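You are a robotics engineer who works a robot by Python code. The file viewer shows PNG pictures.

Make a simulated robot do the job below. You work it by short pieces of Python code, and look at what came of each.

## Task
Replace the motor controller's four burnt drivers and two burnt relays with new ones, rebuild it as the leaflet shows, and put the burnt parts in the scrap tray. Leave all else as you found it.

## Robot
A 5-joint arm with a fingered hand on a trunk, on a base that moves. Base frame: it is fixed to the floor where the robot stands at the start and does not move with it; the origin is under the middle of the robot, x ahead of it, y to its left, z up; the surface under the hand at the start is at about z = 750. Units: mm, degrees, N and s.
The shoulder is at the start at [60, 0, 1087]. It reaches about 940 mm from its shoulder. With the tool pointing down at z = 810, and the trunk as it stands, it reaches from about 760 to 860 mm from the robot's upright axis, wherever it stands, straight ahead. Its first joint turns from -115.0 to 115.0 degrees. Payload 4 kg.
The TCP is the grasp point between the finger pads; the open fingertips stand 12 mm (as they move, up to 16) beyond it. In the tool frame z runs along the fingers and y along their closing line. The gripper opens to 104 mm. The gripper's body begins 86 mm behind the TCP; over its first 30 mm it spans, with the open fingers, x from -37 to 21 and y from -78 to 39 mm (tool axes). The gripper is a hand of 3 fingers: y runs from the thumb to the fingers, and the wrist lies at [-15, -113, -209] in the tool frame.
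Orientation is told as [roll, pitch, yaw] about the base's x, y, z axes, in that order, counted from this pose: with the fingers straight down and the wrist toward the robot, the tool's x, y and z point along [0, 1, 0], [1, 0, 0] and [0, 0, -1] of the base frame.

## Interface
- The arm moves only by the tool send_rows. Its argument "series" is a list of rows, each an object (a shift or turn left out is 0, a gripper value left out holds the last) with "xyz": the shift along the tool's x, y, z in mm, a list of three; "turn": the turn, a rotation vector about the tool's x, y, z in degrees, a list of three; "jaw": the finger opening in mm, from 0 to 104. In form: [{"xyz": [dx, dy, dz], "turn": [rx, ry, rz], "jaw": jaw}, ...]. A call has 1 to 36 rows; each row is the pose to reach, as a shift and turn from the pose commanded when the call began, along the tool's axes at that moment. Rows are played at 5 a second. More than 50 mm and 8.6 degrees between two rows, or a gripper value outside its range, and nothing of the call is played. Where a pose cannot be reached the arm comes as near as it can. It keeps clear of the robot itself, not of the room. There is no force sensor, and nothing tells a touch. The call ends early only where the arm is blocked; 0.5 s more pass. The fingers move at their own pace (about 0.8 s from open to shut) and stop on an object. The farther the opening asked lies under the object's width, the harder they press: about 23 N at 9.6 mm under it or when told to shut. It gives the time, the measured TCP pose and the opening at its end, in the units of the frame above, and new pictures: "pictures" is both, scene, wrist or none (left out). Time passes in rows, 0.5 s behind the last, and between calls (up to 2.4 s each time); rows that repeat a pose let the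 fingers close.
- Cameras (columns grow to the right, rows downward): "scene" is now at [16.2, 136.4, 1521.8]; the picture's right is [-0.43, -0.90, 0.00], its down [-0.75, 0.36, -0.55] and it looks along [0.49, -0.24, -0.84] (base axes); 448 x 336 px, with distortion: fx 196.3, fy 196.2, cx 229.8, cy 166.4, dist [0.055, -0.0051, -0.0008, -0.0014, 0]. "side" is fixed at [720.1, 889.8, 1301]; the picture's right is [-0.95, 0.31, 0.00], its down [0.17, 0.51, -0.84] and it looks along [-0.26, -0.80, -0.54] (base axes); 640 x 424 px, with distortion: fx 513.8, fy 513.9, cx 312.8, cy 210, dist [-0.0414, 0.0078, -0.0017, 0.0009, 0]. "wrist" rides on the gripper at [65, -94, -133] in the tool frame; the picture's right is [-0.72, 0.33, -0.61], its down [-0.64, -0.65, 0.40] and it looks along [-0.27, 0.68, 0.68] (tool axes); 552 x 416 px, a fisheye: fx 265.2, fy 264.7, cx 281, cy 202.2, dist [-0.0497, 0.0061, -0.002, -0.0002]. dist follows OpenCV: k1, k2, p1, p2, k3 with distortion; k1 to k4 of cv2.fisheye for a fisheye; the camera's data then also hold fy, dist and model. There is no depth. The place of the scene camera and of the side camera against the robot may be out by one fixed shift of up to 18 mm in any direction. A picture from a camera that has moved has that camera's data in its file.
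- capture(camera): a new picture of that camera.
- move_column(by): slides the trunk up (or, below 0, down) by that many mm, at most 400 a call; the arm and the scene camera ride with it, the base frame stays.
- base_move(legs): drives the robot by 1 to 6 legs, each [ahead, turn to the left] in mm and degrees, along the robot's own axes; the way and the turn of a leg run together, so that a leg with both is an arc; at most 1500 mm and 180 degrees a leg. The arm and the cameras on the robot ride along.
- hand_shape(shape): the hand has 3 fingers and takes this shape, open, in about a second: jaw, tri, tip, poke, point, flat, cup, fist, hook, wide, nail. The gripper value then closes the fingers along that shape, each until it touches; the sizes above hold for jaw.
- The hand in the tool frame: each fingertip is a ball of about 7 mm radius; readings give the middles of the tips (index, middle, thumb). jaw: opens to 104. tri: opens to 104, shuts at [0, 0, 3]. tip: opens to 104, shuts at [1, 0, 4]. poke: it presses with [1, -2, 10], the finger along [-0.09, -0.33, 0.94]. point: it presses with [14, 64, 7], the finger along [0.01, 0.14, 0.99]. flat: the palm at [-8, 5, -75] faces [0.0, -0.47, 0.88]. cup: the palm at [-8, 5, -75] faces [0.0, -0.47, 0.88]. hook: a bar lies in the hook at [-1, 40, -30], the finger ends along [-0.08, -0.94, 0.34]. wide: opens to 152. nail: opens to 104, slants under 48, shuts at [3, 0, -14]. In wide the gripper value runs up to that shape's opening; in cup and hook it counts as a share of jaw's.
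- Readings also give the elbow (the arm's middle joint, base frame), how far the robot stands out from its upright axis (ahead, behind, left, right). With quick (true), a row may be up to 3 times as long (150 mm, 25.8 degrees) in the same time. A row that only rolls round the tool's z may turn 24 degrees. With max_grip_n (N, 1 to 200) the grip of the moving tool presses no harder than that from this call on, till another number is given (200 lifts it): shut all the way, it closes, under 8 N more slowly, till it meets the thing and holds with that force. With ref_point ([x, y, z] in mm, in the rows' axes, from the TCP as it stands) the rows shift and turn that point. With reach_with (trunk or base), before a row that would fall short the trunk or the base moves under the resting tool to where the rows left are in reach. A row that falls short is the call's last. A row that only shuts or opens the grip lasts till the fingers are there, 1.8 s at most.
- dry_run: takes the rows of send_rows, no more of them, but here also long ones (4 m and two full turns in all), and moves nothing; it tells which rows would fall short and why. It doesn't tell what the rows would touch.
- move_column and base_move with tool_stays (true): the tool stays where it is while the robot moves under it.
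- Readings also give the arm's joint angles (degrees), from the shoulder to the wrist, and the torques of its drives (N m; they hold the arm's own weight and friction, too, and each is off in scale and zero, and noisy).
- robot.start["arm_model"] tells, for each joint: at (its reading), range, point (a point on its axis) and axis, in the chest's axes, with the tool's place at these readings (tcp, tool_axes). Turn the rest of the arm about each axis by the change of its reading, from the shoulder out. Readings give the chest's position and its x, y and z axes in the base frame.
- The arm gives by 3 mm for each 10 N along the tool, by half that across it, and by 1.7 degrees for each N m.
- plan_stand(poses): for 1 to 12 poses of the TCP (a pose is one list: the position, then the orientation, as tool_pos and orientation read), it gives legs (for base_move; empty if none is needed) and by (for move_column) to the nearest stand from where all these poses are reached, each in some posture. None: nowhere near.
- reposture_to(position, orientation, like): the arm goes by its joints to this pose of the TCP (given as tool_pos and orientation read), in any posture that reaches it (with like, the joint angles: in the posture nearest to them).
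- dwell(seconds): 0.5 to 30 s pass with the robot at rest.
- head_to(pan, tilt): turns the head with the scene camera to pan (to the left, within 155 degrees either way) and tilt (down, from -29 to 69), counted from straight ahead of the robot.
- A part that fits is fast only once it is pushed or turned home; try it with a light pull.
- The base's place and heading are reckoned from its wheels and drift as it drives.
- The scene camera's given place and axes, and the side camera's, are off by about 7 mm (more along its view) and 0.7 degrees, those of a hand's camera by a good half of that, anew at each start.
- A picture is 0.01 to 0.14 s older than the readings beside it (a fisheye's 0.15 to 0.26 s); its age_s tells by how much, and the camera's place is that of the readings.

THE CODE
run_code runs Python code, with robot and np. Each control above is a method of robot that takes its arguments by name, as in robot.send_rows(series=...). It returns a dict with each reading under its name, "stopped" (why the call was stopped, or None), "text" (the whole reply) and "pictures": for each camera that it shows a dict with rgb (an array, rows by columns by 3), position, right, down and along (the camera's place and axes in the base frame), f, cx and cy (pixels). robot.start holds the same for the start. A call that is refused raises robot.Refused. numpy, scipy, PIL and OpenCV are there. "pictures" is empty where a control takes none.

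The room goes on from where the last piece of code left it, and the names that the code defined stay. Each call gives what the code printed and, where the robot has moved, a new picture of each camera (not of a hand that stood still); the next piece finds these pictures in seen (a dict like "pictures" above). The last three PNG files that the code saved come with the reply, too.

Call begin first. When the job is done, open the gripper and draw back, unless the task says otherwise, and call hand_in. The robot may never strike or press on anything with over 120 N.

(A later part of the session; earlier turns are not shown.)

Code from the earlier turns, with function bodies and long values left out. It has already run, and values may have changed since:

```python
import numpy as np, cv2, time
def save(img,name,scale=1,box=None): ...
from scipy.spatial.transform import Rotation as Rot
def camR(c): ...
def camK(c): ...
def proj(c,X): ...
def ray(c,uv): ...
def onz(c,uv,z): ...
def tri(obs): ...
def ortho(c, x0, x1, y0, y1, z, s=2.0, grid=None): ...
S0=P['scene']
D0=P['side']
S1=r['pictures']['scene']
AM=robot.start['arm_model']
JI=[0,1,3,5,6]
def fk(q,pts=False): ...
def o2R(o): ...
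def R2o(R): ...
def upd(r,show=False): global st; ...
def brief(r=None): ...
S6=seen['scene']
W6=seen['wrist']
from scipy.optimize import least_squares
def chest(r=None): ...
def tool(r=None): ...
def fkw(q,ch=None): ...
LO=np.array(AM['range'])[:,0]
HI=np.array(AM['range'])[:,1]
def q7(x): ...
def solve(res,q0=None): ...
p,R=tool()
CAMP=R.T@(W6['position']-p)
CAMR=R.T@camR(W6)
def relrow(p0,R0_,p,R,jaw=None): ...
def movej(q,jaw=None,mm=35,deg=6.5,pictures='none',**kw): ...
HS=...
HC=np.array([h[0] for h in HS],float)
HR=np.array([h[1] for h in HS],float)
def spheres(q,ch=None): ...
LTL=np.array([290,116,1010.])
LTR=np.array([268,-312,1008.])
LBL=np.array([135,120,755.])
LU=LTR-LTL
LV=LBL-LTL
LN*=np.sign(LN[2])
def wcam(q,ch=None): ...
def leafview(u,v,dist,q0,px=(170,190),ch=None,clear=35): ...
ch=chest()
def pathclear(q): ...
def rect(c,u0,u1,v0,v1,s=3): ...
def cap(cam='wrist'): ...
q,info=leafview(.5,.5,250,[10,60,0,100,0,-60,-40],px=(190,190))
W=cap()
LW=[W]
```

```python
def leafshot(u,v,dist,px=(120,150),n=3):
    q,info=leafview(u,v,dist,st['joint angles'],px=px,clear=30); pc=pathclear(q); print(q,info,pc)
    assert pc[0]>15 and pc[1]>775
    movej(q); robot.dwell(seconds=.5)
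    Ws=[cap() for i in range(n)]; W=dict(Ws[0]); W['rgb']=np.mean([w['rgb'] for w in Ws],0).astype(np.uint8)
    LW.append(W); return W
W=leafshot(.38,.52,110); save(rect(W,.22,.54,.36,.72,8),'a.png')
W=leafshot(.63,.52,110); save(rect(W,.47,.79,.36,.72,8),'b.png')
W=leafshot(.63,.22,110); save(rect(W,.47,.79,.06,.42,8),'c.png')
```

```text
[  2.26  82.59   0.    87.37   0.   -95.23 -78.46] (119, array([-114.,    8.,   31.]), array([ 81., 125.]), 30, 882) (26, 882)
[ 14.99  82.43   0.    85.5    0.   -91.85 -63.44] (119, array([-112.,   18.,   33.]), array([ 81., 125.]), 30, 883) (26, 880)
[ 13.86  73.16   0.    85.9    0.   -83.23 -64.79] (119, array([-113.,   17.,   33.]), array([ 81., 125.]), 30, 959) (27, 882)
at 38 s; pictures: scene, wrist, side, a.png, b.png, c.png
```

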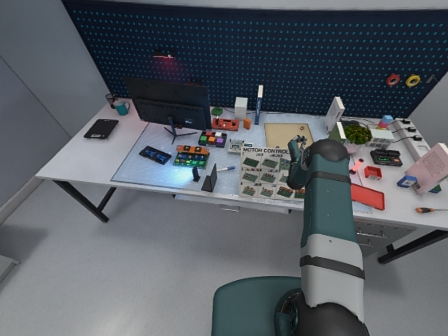

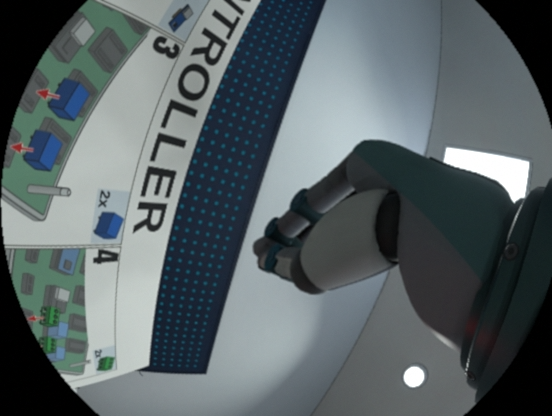

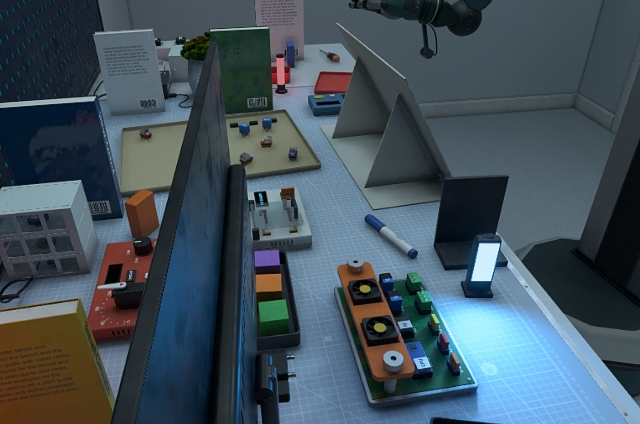

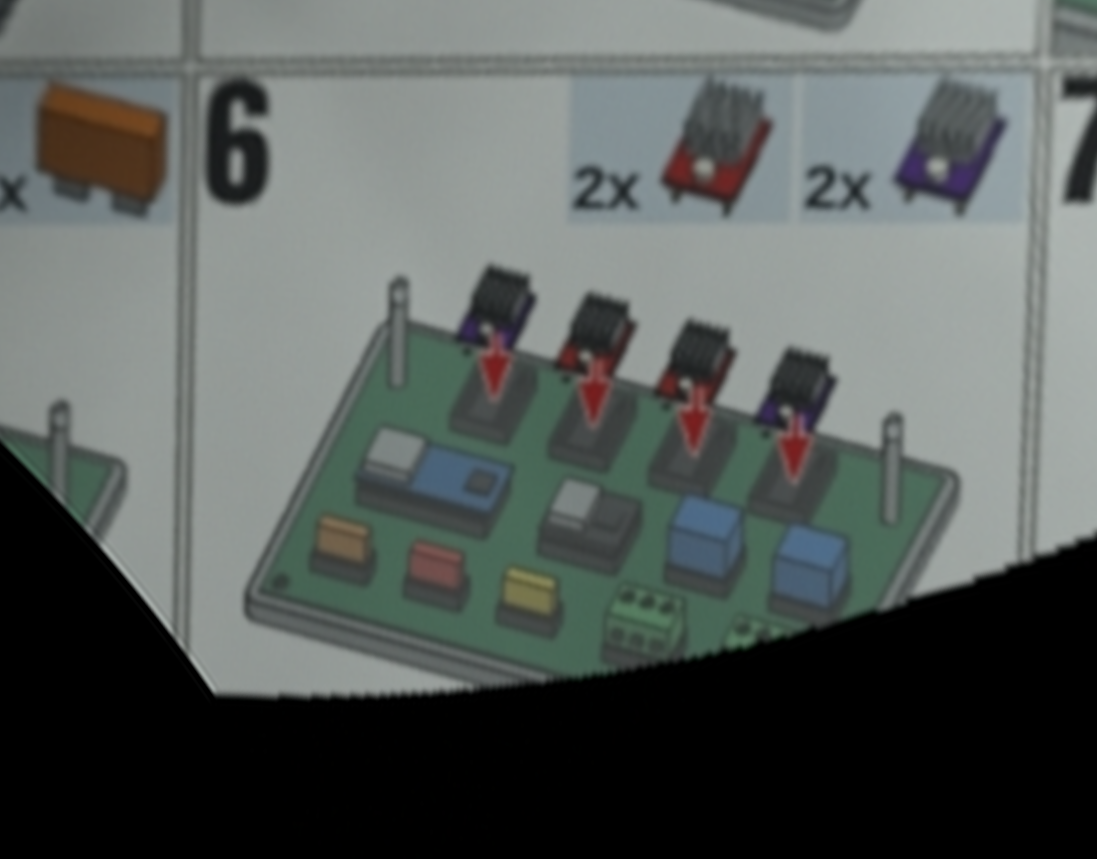

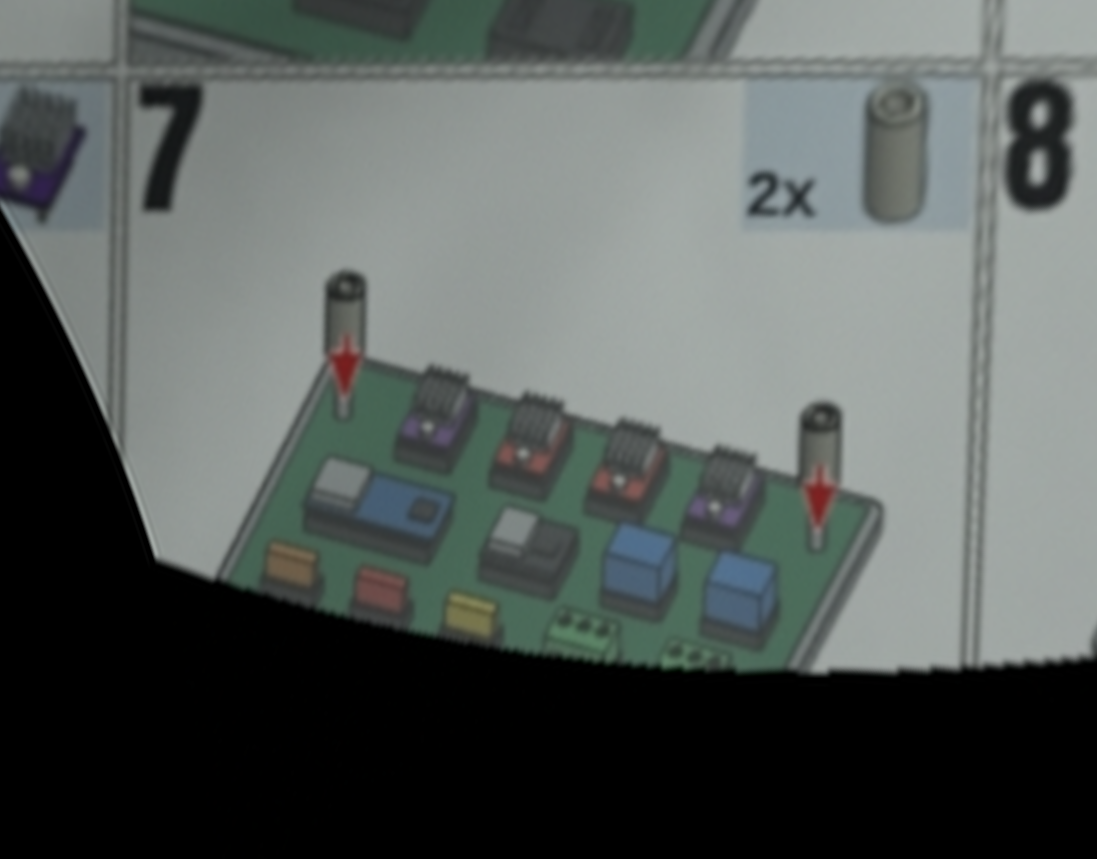

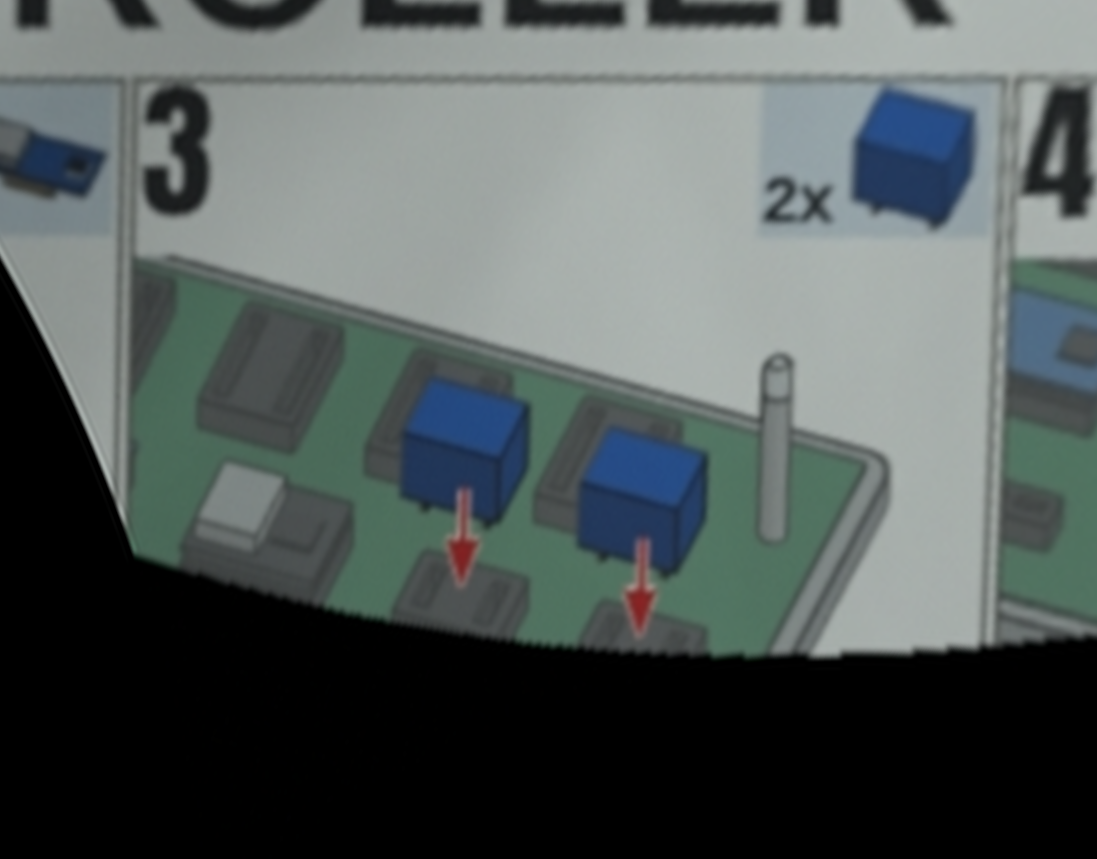

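```python
W=leafshot(.87,.58,115); save(rect(W,.70,1.0,.36,.72,8),'a.png')
W=leafshot(.78,.86,135); save(rect(W,.47,1.0,.66,1.0,6),'b.png')
W=leafshot(.25,.86,135); save(rect(W,0,.53,.66,1.0,6),'c.png')
```

```text
[ 27.11  84.17   0.    79.66   0.   -81.03 -47.62] (109, array([-113.,   26.,   42.]), array([ 82., 126.]), 30, 876) (26, 876)
[ 27.12  88.98   0.    83.64   0.   -80.92 -41.03] (65, array([-126.,   23.,   60.]), array([ 90., 131.]), 30, 823) (26, 823)
[ -5.69  89.56   0.    89.11   0.   -93.5  -88.65] (65, array([-131.,    3.,   54.]), array([ 90., 131.]), 30, 818) (8, 813)
Traceback (most recent call last):
  File "code10", line 4, in <module>
    W=leafshot(.25,.86,135); save(rect(W,0,.53,.66,1.0,6),'c.png')
  File "code9", line 4, in leafshot
    assert pc[0]>15 and pc[1]>775
           ^^^^^^^^^^^^^^^^^^^^^^
AssertionError
at 41 s; pictures: scene, wrist, side, a.png, b.png
```

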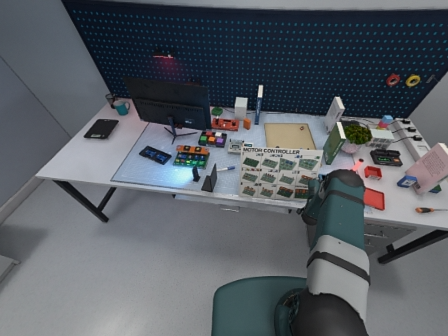

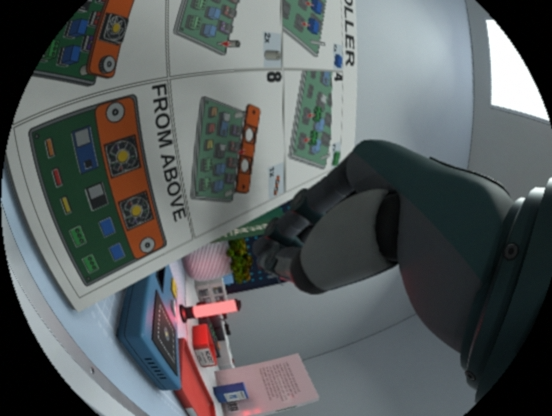

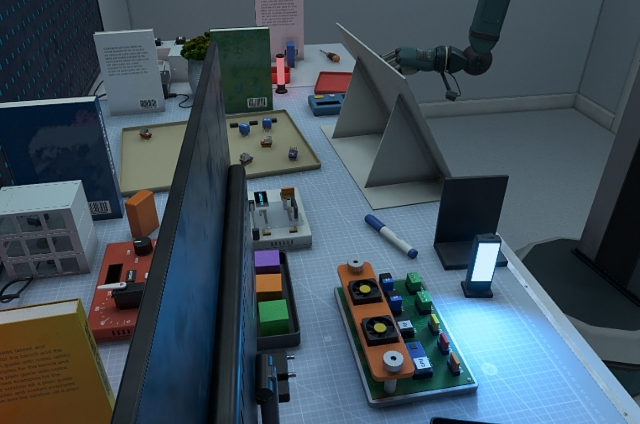

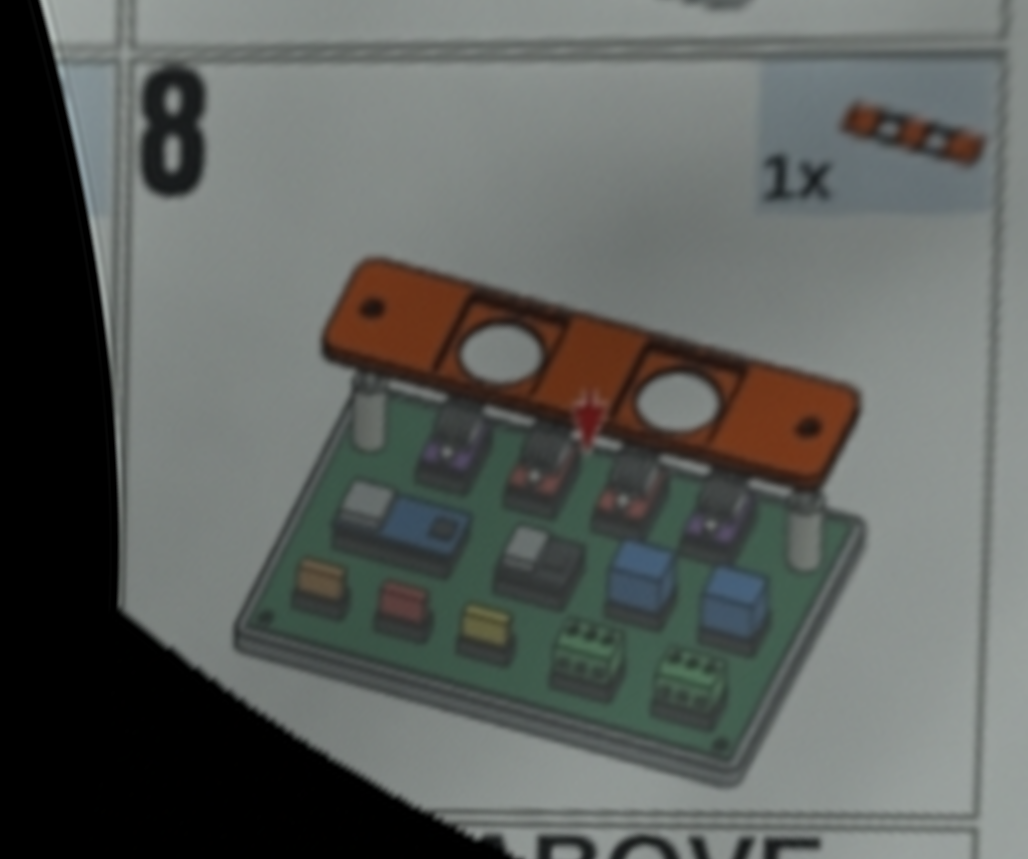

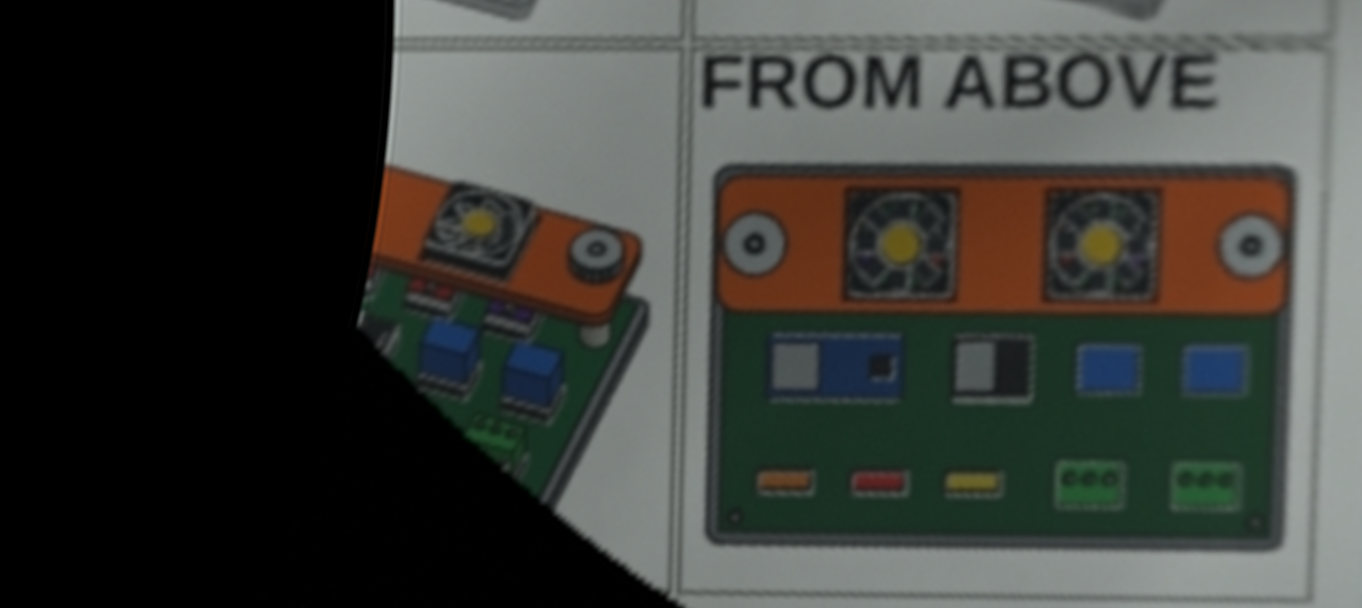

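```python
W=leafshot(.55,.8,190)
W=leafshot(.3,.88,140); save(rect(W,0,.53,.66,1.0,6),'a.png')
W=leafshot(.2,.5,160); save(rect(W,0,.53,.06,.7,5),'b.png')
```

```text
[ 22.34  79.32   0.    98.12   0.   -66.7  -16.39] (0, array([-162.,    8.,   99.]), array([120., 150.]), 41, 843) (29, 826)
[ -2.64  88.91   0.    90.72   0.   -93.11 -84.34] (54, array([-133.,    6.,   58.]), array([ 92., 132.]), 30, 817) (16, 817)
[ -8.6   71.13   0.    96.79   0.   -71.78 -96.21] (16, array([-144.,    4.,   77.]), array([105., 140.]), 30, 932) (25, 818)
at 49 s; pictures: scene, wrist, side, a.png, b.png
```

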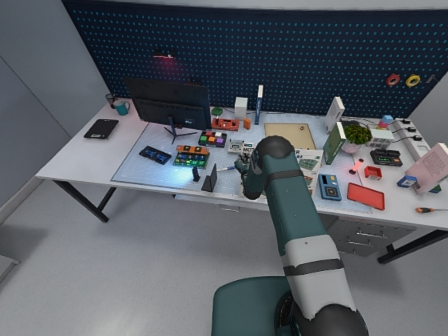

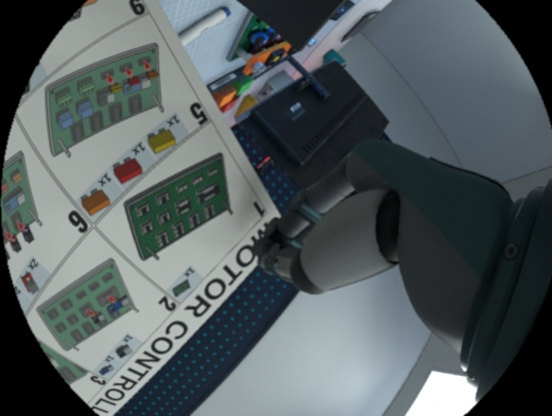

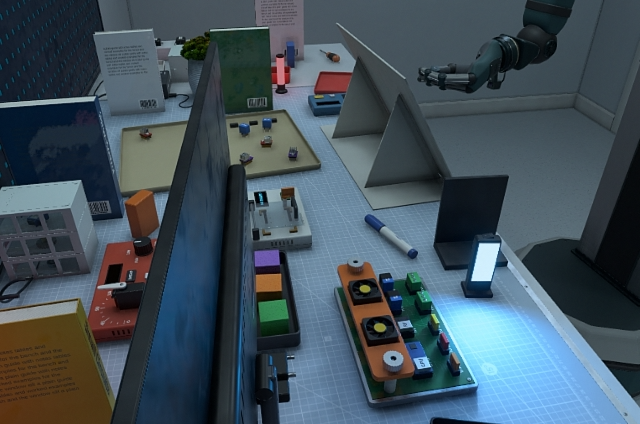

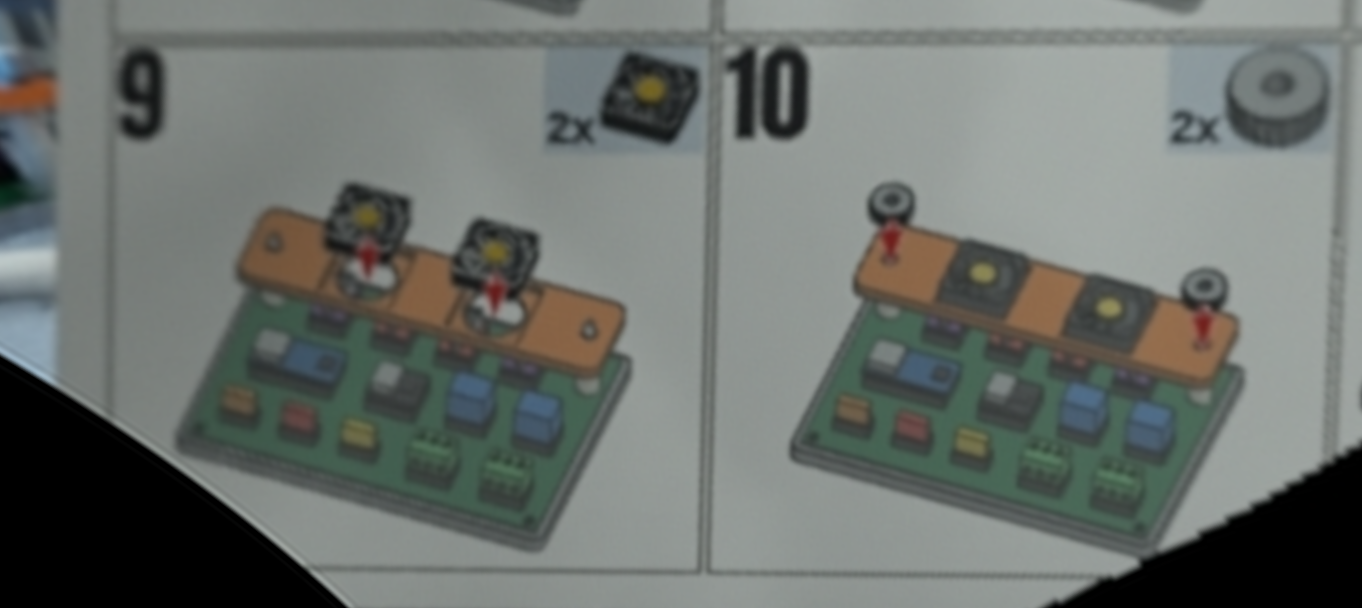

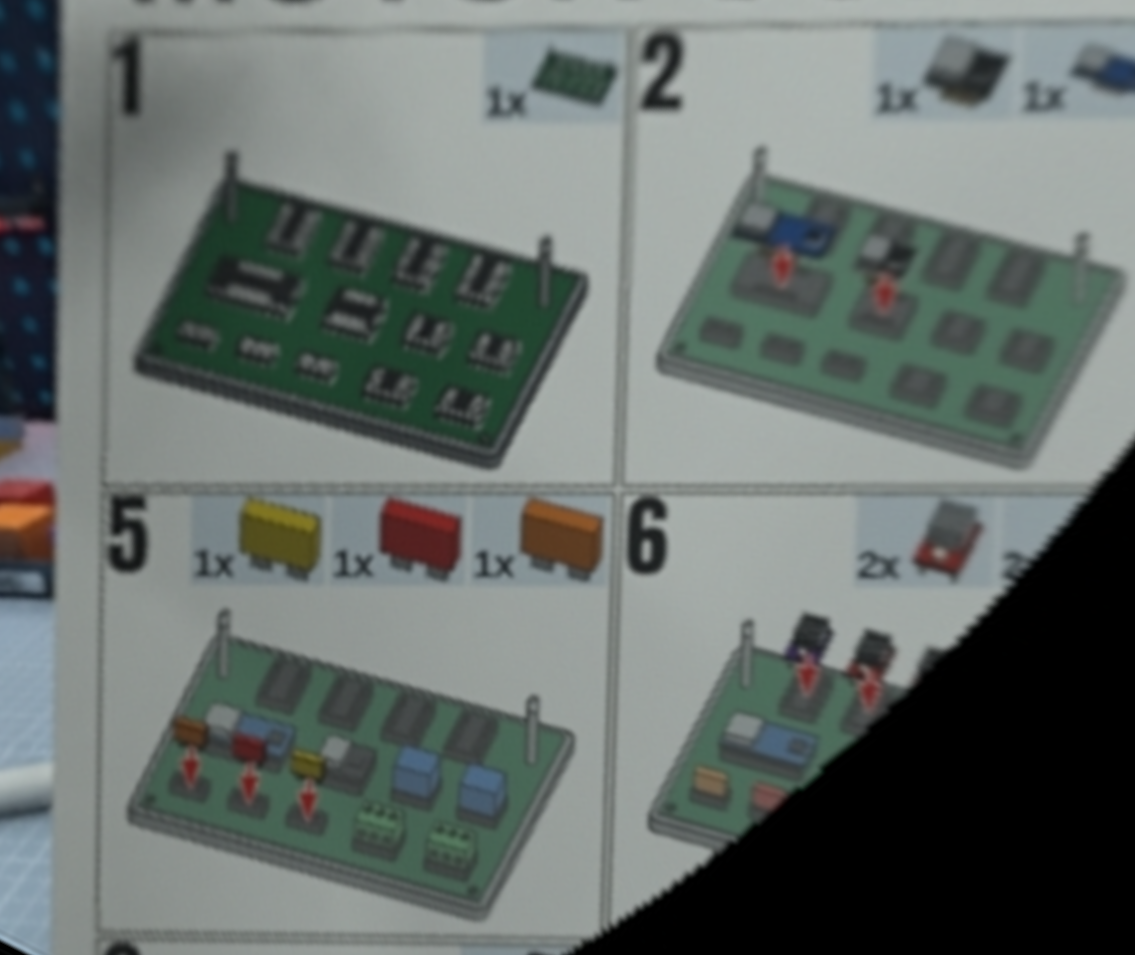

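```python
def ikdown(P,gam=0,q0=None,ch=None,tilt=0):
    # tool z down; gam = lean about the closing line, tilt = lean of the closing line
    P=np.array(P,float)
    def res(q):
        p,R=fkw(q,ch)
        return np.r_[p-P,300*(R[2,1]-np.sin(np.radians(tilt))),300*(R[2,0]-np.sin(np.radians(gam))),300*max(R[2,2],0)]
    return solve(res,q0 if q0 is not None else [0,40,0,100,0,0,0])
q=np.array(st['joint angles']); q[1]-=25; q[3]+=20
print(pathclear(q)); movej(q)
QC=np.array([0,5,0,135,0,3.1,0.])
print(pathclear(QC),fkw(QC)[0]); movej(QC,jaw=60); brief()
print('nut L',tri([(S0,(218/3,645/3)),(D0,(786/2,716/2)),(S1,(591/3,411/3))]))
print('nut R',tri([(S0,(390/3,597/3)),(D0,(710/2,524/2)),(S1,(708/3,459/3))]))
print('lamp top',tri([(S0,(358/3,758/3)),(D0,(975/2,474/2)),(S1,(614/3,552/3))]))
print('stand top',tri([(S0,(470/3,688/3)),(D0,(889/2,355/2)),(S1,(717/3,569/3))]))
print('monitor top R',tri([(S0,(226/3,282/3)),(D0,(428/2,86/2)),(S1,(796/3,148/3)),(S6,(622/3,262/3))]))
print('monitor top L',tri([(S1,(385/3,5/3)),(S6,(372/3,233/3))]))
print('board corners',onz(D0,[(744/2,806/2),(955/2,769/2),(670/2,577/2)],758))
```

```text
(30, 933)
(142, 1084) [  -7.81   14.42 1182.28]
t 54.1 pos [-8.8, 13.8, 1179.7] ori [0.0, -0.1, 0.5] w 59.1 jaw q [0.1, 5.2, 0.0, 135.4, 0.0, 2.4, 0.0] base [-503.4, -4.5, 0.7] chest [-504.1, -5.7, 1304.5]
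nut L (array([491.22, 527.36, 818.49]), [array([ 1.8, -2. ]), array([8.9, 3.7]), array([ 0.5, -0.6])])
nut R (array([467.86, 338.06, 817.06]), [array([ 1.4, -2. ]), array([4.8, 2.2]), array([-0.4, -0.4])])
lamp top (array([274.72, 388.98, 855.1 ]), [array([ 1.1, -2.4]), array([7.5, 2.1]), array([ 1.1, -0.4])])
stand top (array([281.07, 261.97, 889.28]), [array([ 1.3, -2.6]), array([5.6, 2. ]), array([ 0.2, -0.4])])
monitor top R (array([ 647.1 ,  315.24, 1151.42]), [array([ 1.5, -1.2]), array([0.9, 0.6]), array([-1.7,  1.5]), array([-0.1, -0.7])])
monitor top L (array([ 656.15,  787.76, 1197.07]), [array([0.3, 2.7]), array([-0.2, -1.3])])
board corners [[526.71 529.69 758.  ]
 [386.68 546.58 758.  ]
 [497.55 315.35 758.  ]]
at 54 s; pictures: scene, wrist, side
```

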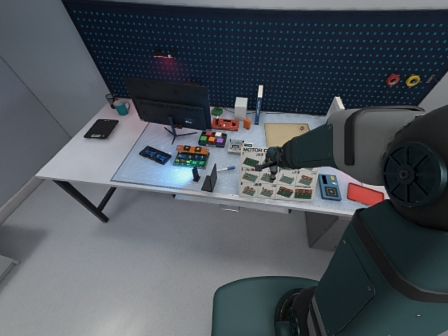

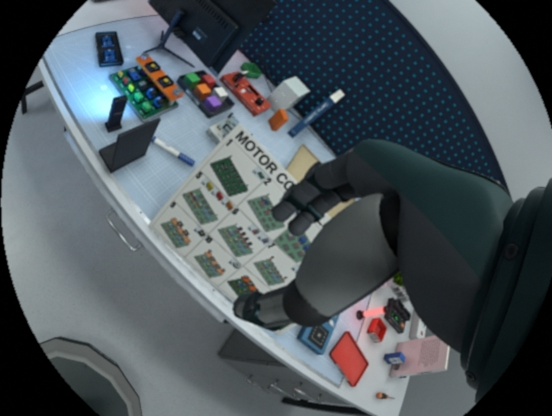

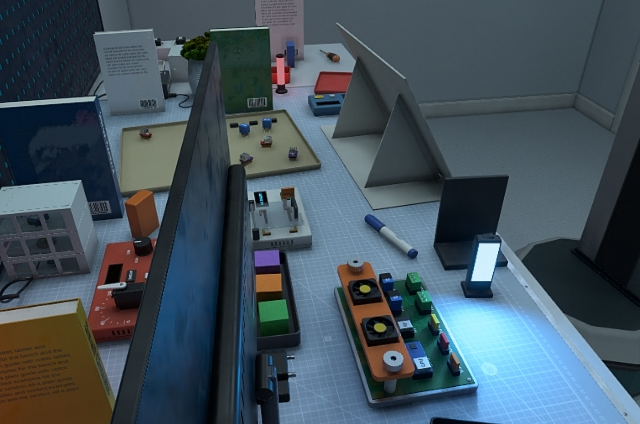

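```python
def wrap(a): return (a+180)%360-180
def base(): return np.array(st['robot x, y, heading'],float)
def drive(legs):
    legs=[[float(a),float(b)] for a,b in legs if abs(a)>0.3 or abs(b)>0.05]
    r=upd(robot.base_move(legs=legs)); return r
def goto(x,y,h,app=0,back=0):
    b=base(); legs=[]; p=b[:2].copy(); hh=b[2]
    u=lambda a:np.array([np.cos(np.radians(a)),np.sin(np.radians(a))])
    if back: legs.append([-back,0]); p=p-back*u(hh)
    t=np.array([x,y])-app*u(h); d=t-p; L=np.linalg.norm(d); a=np.degrees(np.arctan2(d[1],d[0]))
    if abs(wrap(a-hh))+abs(wrap(h-a))>abs(wrap(a+180-hh))+abs(wrap(h-a-180)): a=wrap(a+180); L=-L
    legs+=[[0,wrap(a-hh)],[L,0],[0,wrap(h-a)]]
    if app: legs.append([app,0])
    return drive(legs)
goto(-130,500,-7.5,app=150); brief()
upd(robot.move_column(by=-130)); brief()
q,f=ikdown([430,400,930]); print(q,f)
```

```text
t 64.7 pos [371.1, 443.1, 1178.8] ori [0.0, -0.1, -8.1] w 59.1 jaw q [0.1, 5.2, 0.0, 135.3, 0.0, 2.3, 0.0] base [-121.6, 494.2, -7.8] chest [-121.3, 498.2, 1304.3]
t 66.8 pos [371.8, 441.4, 1050.4] ori [0.0, -0.1, -8.2] w 59.1 jaw q [0.2, 5.2, 0.0, 135.3, 0.0, 2.4, -0.1] base [-121.7, 494.2, -7.8] chest [-122.8, 498.4, 1174.4]
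[  4.14  30.94   0.   124.51   0.   -12.46  -0.  ] [ 0.  0. -0. -0. -0.  0.]
at 67 s; pictures: scene, wrist, side
```

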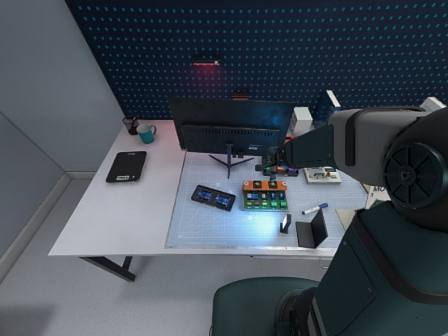

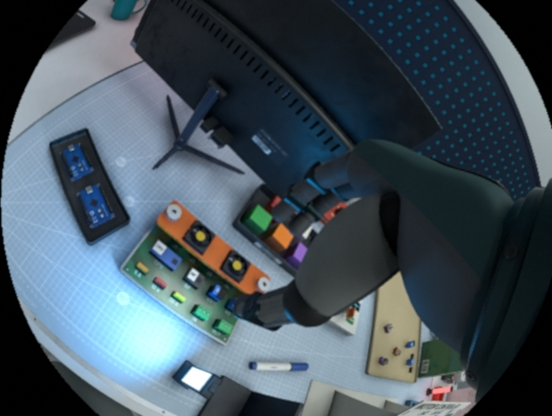

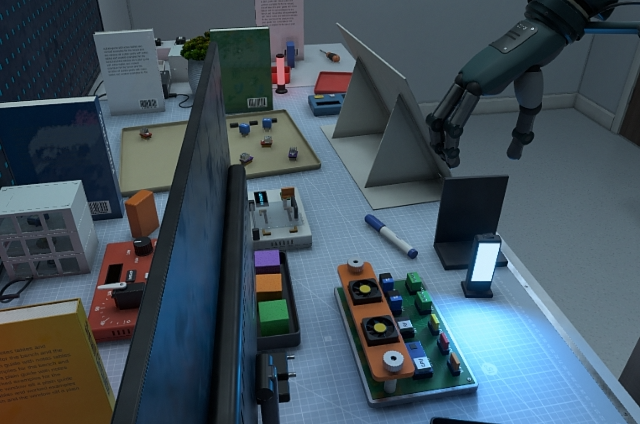

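```python
VIEWS=[]
def shot(n=3,cam='wrist',wait=True,tag=None):
    if wait: upd(robot.dwell(seconds=.5))
    Ws=[cap(cam) for i in range(n)]; W=dict(Ws[-1]); W['rgbf']=np.mean([w['rgb'] for w in Ws],0).astype(np.float32); W['rgb']=np.clip(W['rgbf']+.5,0,255).astype(np.uint8)
    W['st']={k:v for k,v in st.items() if k not in('pictures','text')}; W['tag']=tag; W['id']=len(VIEWS)
    VIEWS.append(W); return W
def go(P,gam=0,tilt=0,jaw=None,**kw):
    q,f=ikdown(P,gam,q0=st['joint angles'],tilt=tilt)
    assert np.abs(f).max()<1.5,(q,f)
    return movej(q,jaw=jaw,**kw)
def resid():
    p,R=tool(); pm,Rm=fkw(st['joint angles'])
    return p-pm,Rot.from_matrix(R@Rm.T).as_rotvec(degrees=True)
for P_ in [(450,390,930),(470,350,870),(480,440,870)]:
    go(P_,jaw=104); W=shot(); brief(); print(resid(), tool()[1].T@(W['position']-tool()[0]))
save(VIEWS[0],'a.png',2); save(VIEWS[1],'b.png',2.4); save(VIEWS[2],'c.png',2.4)
```

```text
t 68.8 pos [449.7, 388.4, 929.3] ori [-0.3, -0.1, -12.6] w 98.7 jaw q [5.0, 33.1, 0.0, 120.3, 0.0, -10.5, -0.4] base [-121.8, 494.2, -7.8] chest [-122.9, 498.5, 1174.3]
(array([0.58, 0.75, 0.54]), array([-0.06,  0.01,  0.02])) [  63.46  -95.06 -133.5 ]
t 70.3 pos [470.5, 352.4, 870.5] ori [0.2, 0.2, -16.3] w 98.7 jaw q [8.1, 44.5, 0.0, 112.4, 0.0, -13.7, 0.4] base [-121.8, 494.2, -7.8] chest [-122.9, 498.5, 1174.3]
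(array([ 0.39, -0.34,  1.4 ]), array([-0.04,  0.  ,  0.06])) [  63.    -94.08 -131.65]
t 71.9 pos [482.7, 439.2, 872.4] ori [-0.1, -0.2, -6.7] w 98.7 jaw q [-1.1, 43.9, 0.0, 113.3, 0.0, -14.4, -0.2] base [-121.7, 494.2, -7.8] chest [-122.9, 498.6, 1174.3]
(array([ 0.09, -0.69,  0.79]), array([ 0.03, -0.01, -0.03])) [  64.09  -95.7  -131.85]
at 72 s; pictures: scene, wrist, side, a.png, b.png, c.png
```

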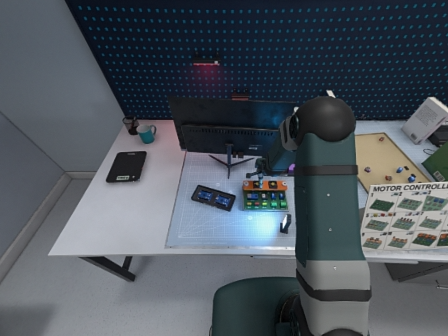

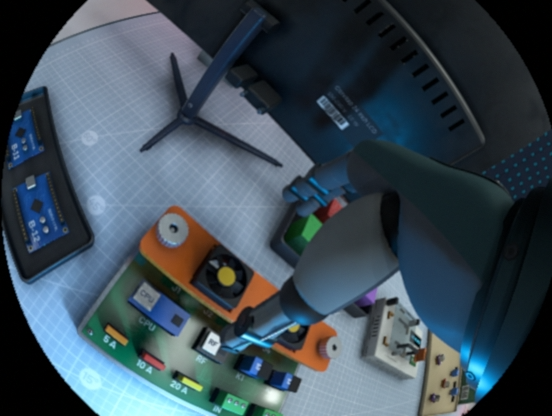

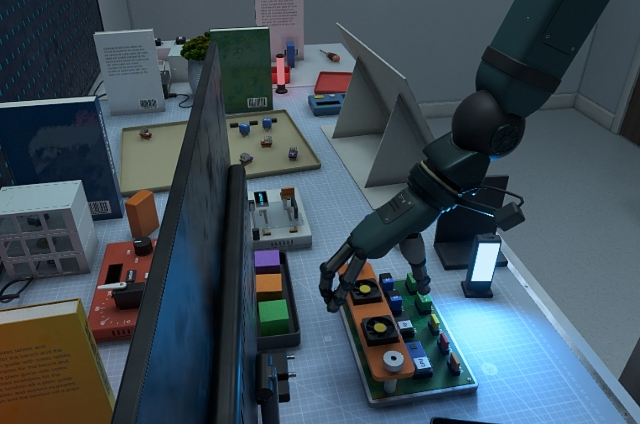

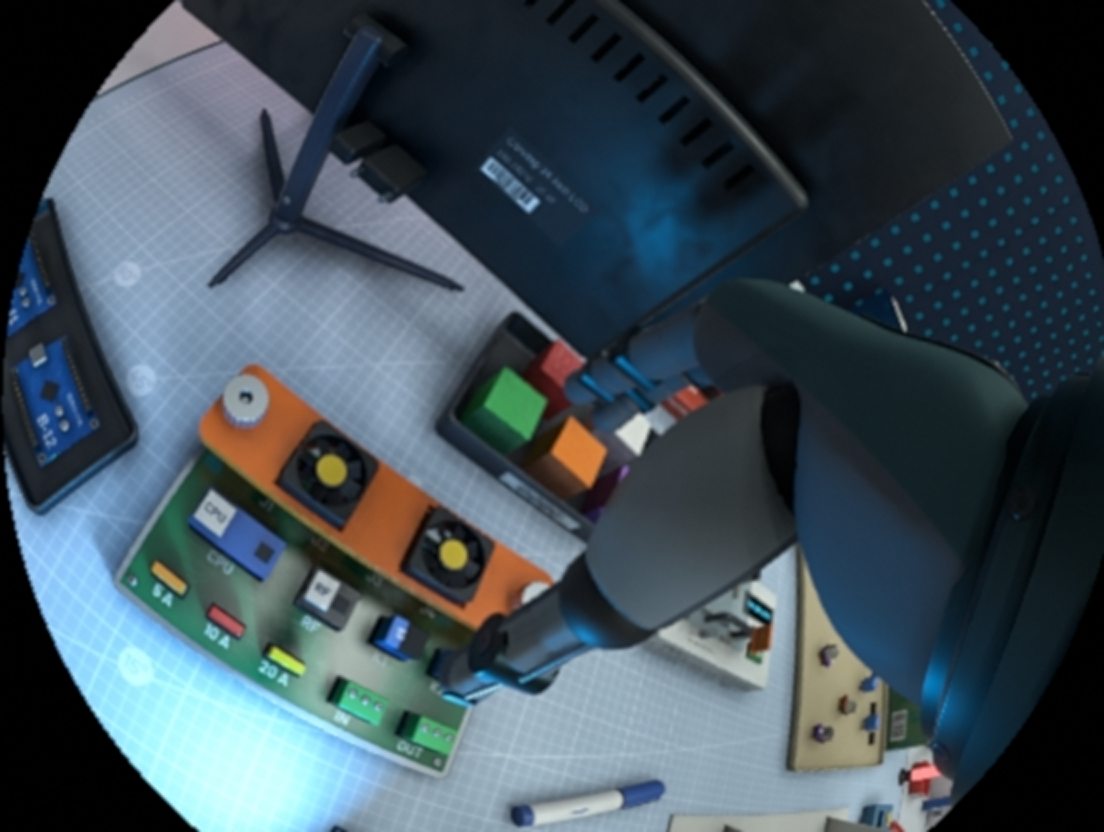

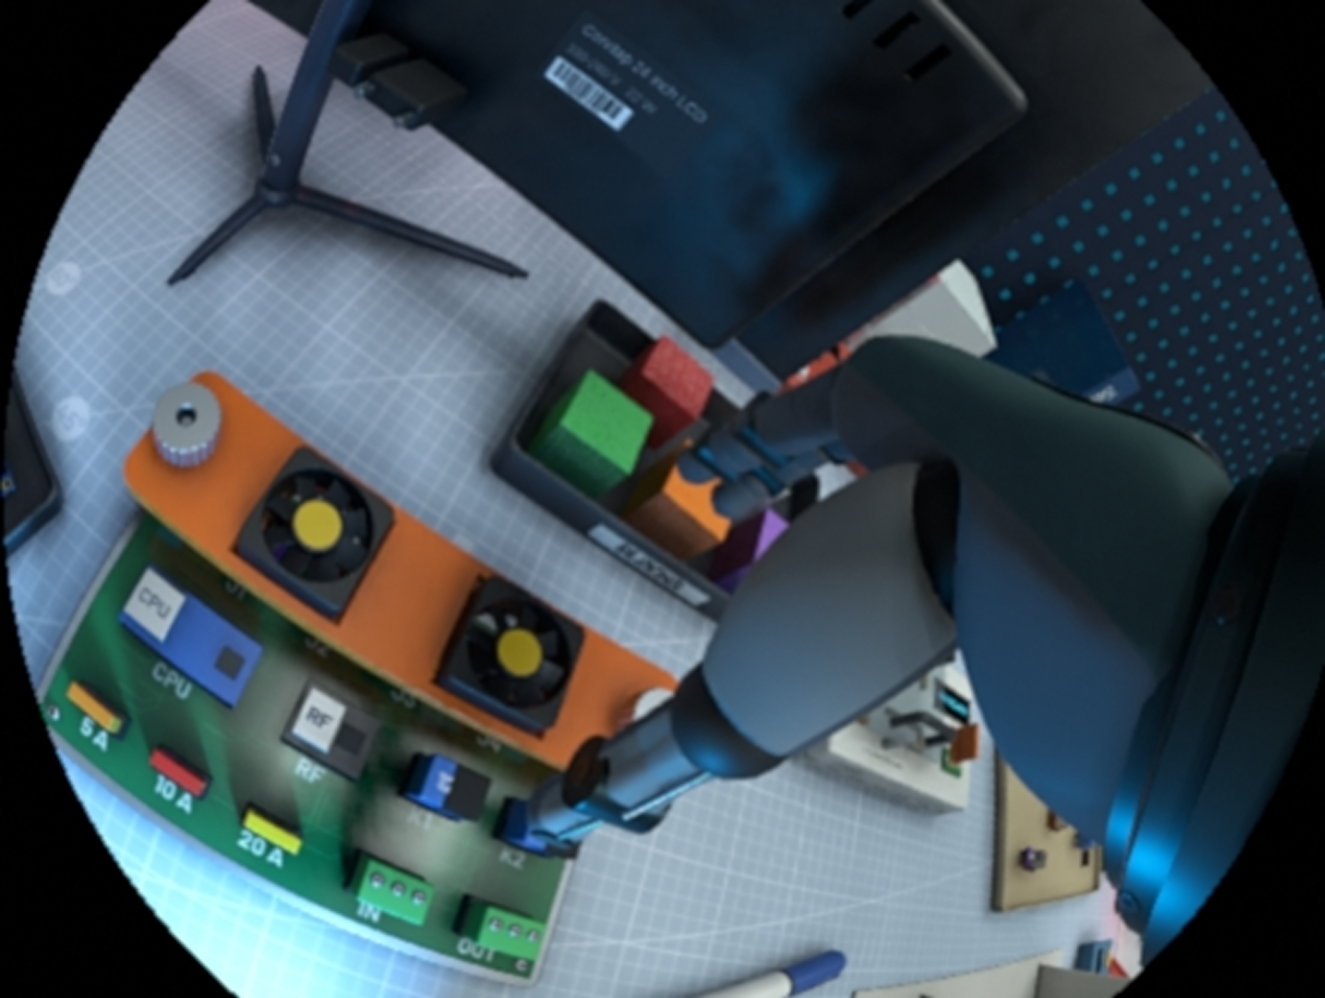

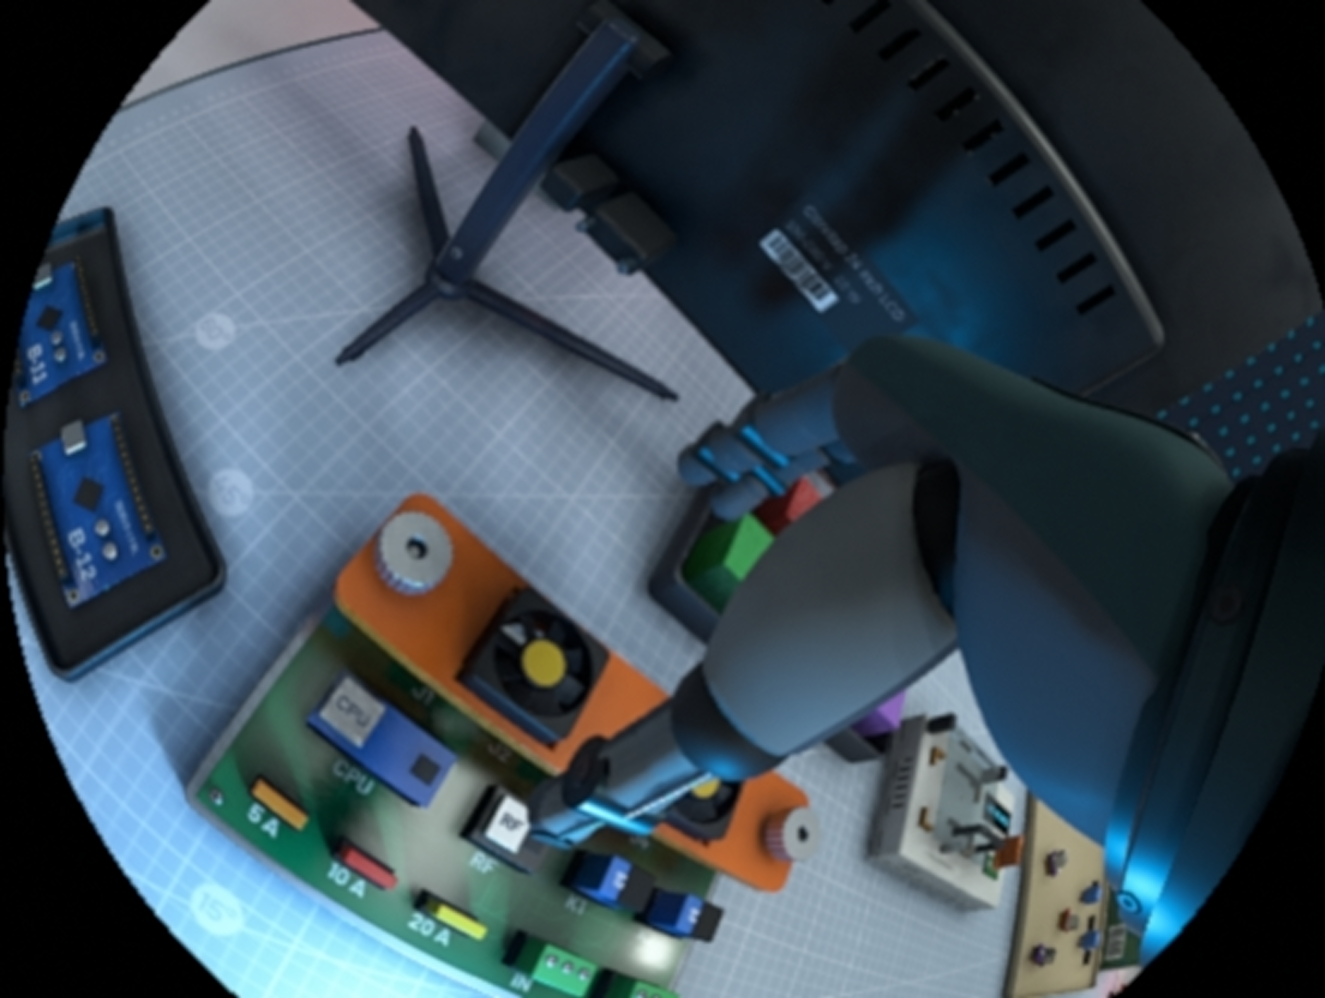

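```python
save(ortho(VIEWS[0],300,720,200,720,750,2.4,50),'a.png')
save(ortho(VIEWS[2],380,680,350,700,750,3.4,50),'b.png')
```

```text
at 72 s; pictures: a.png, b.png
```

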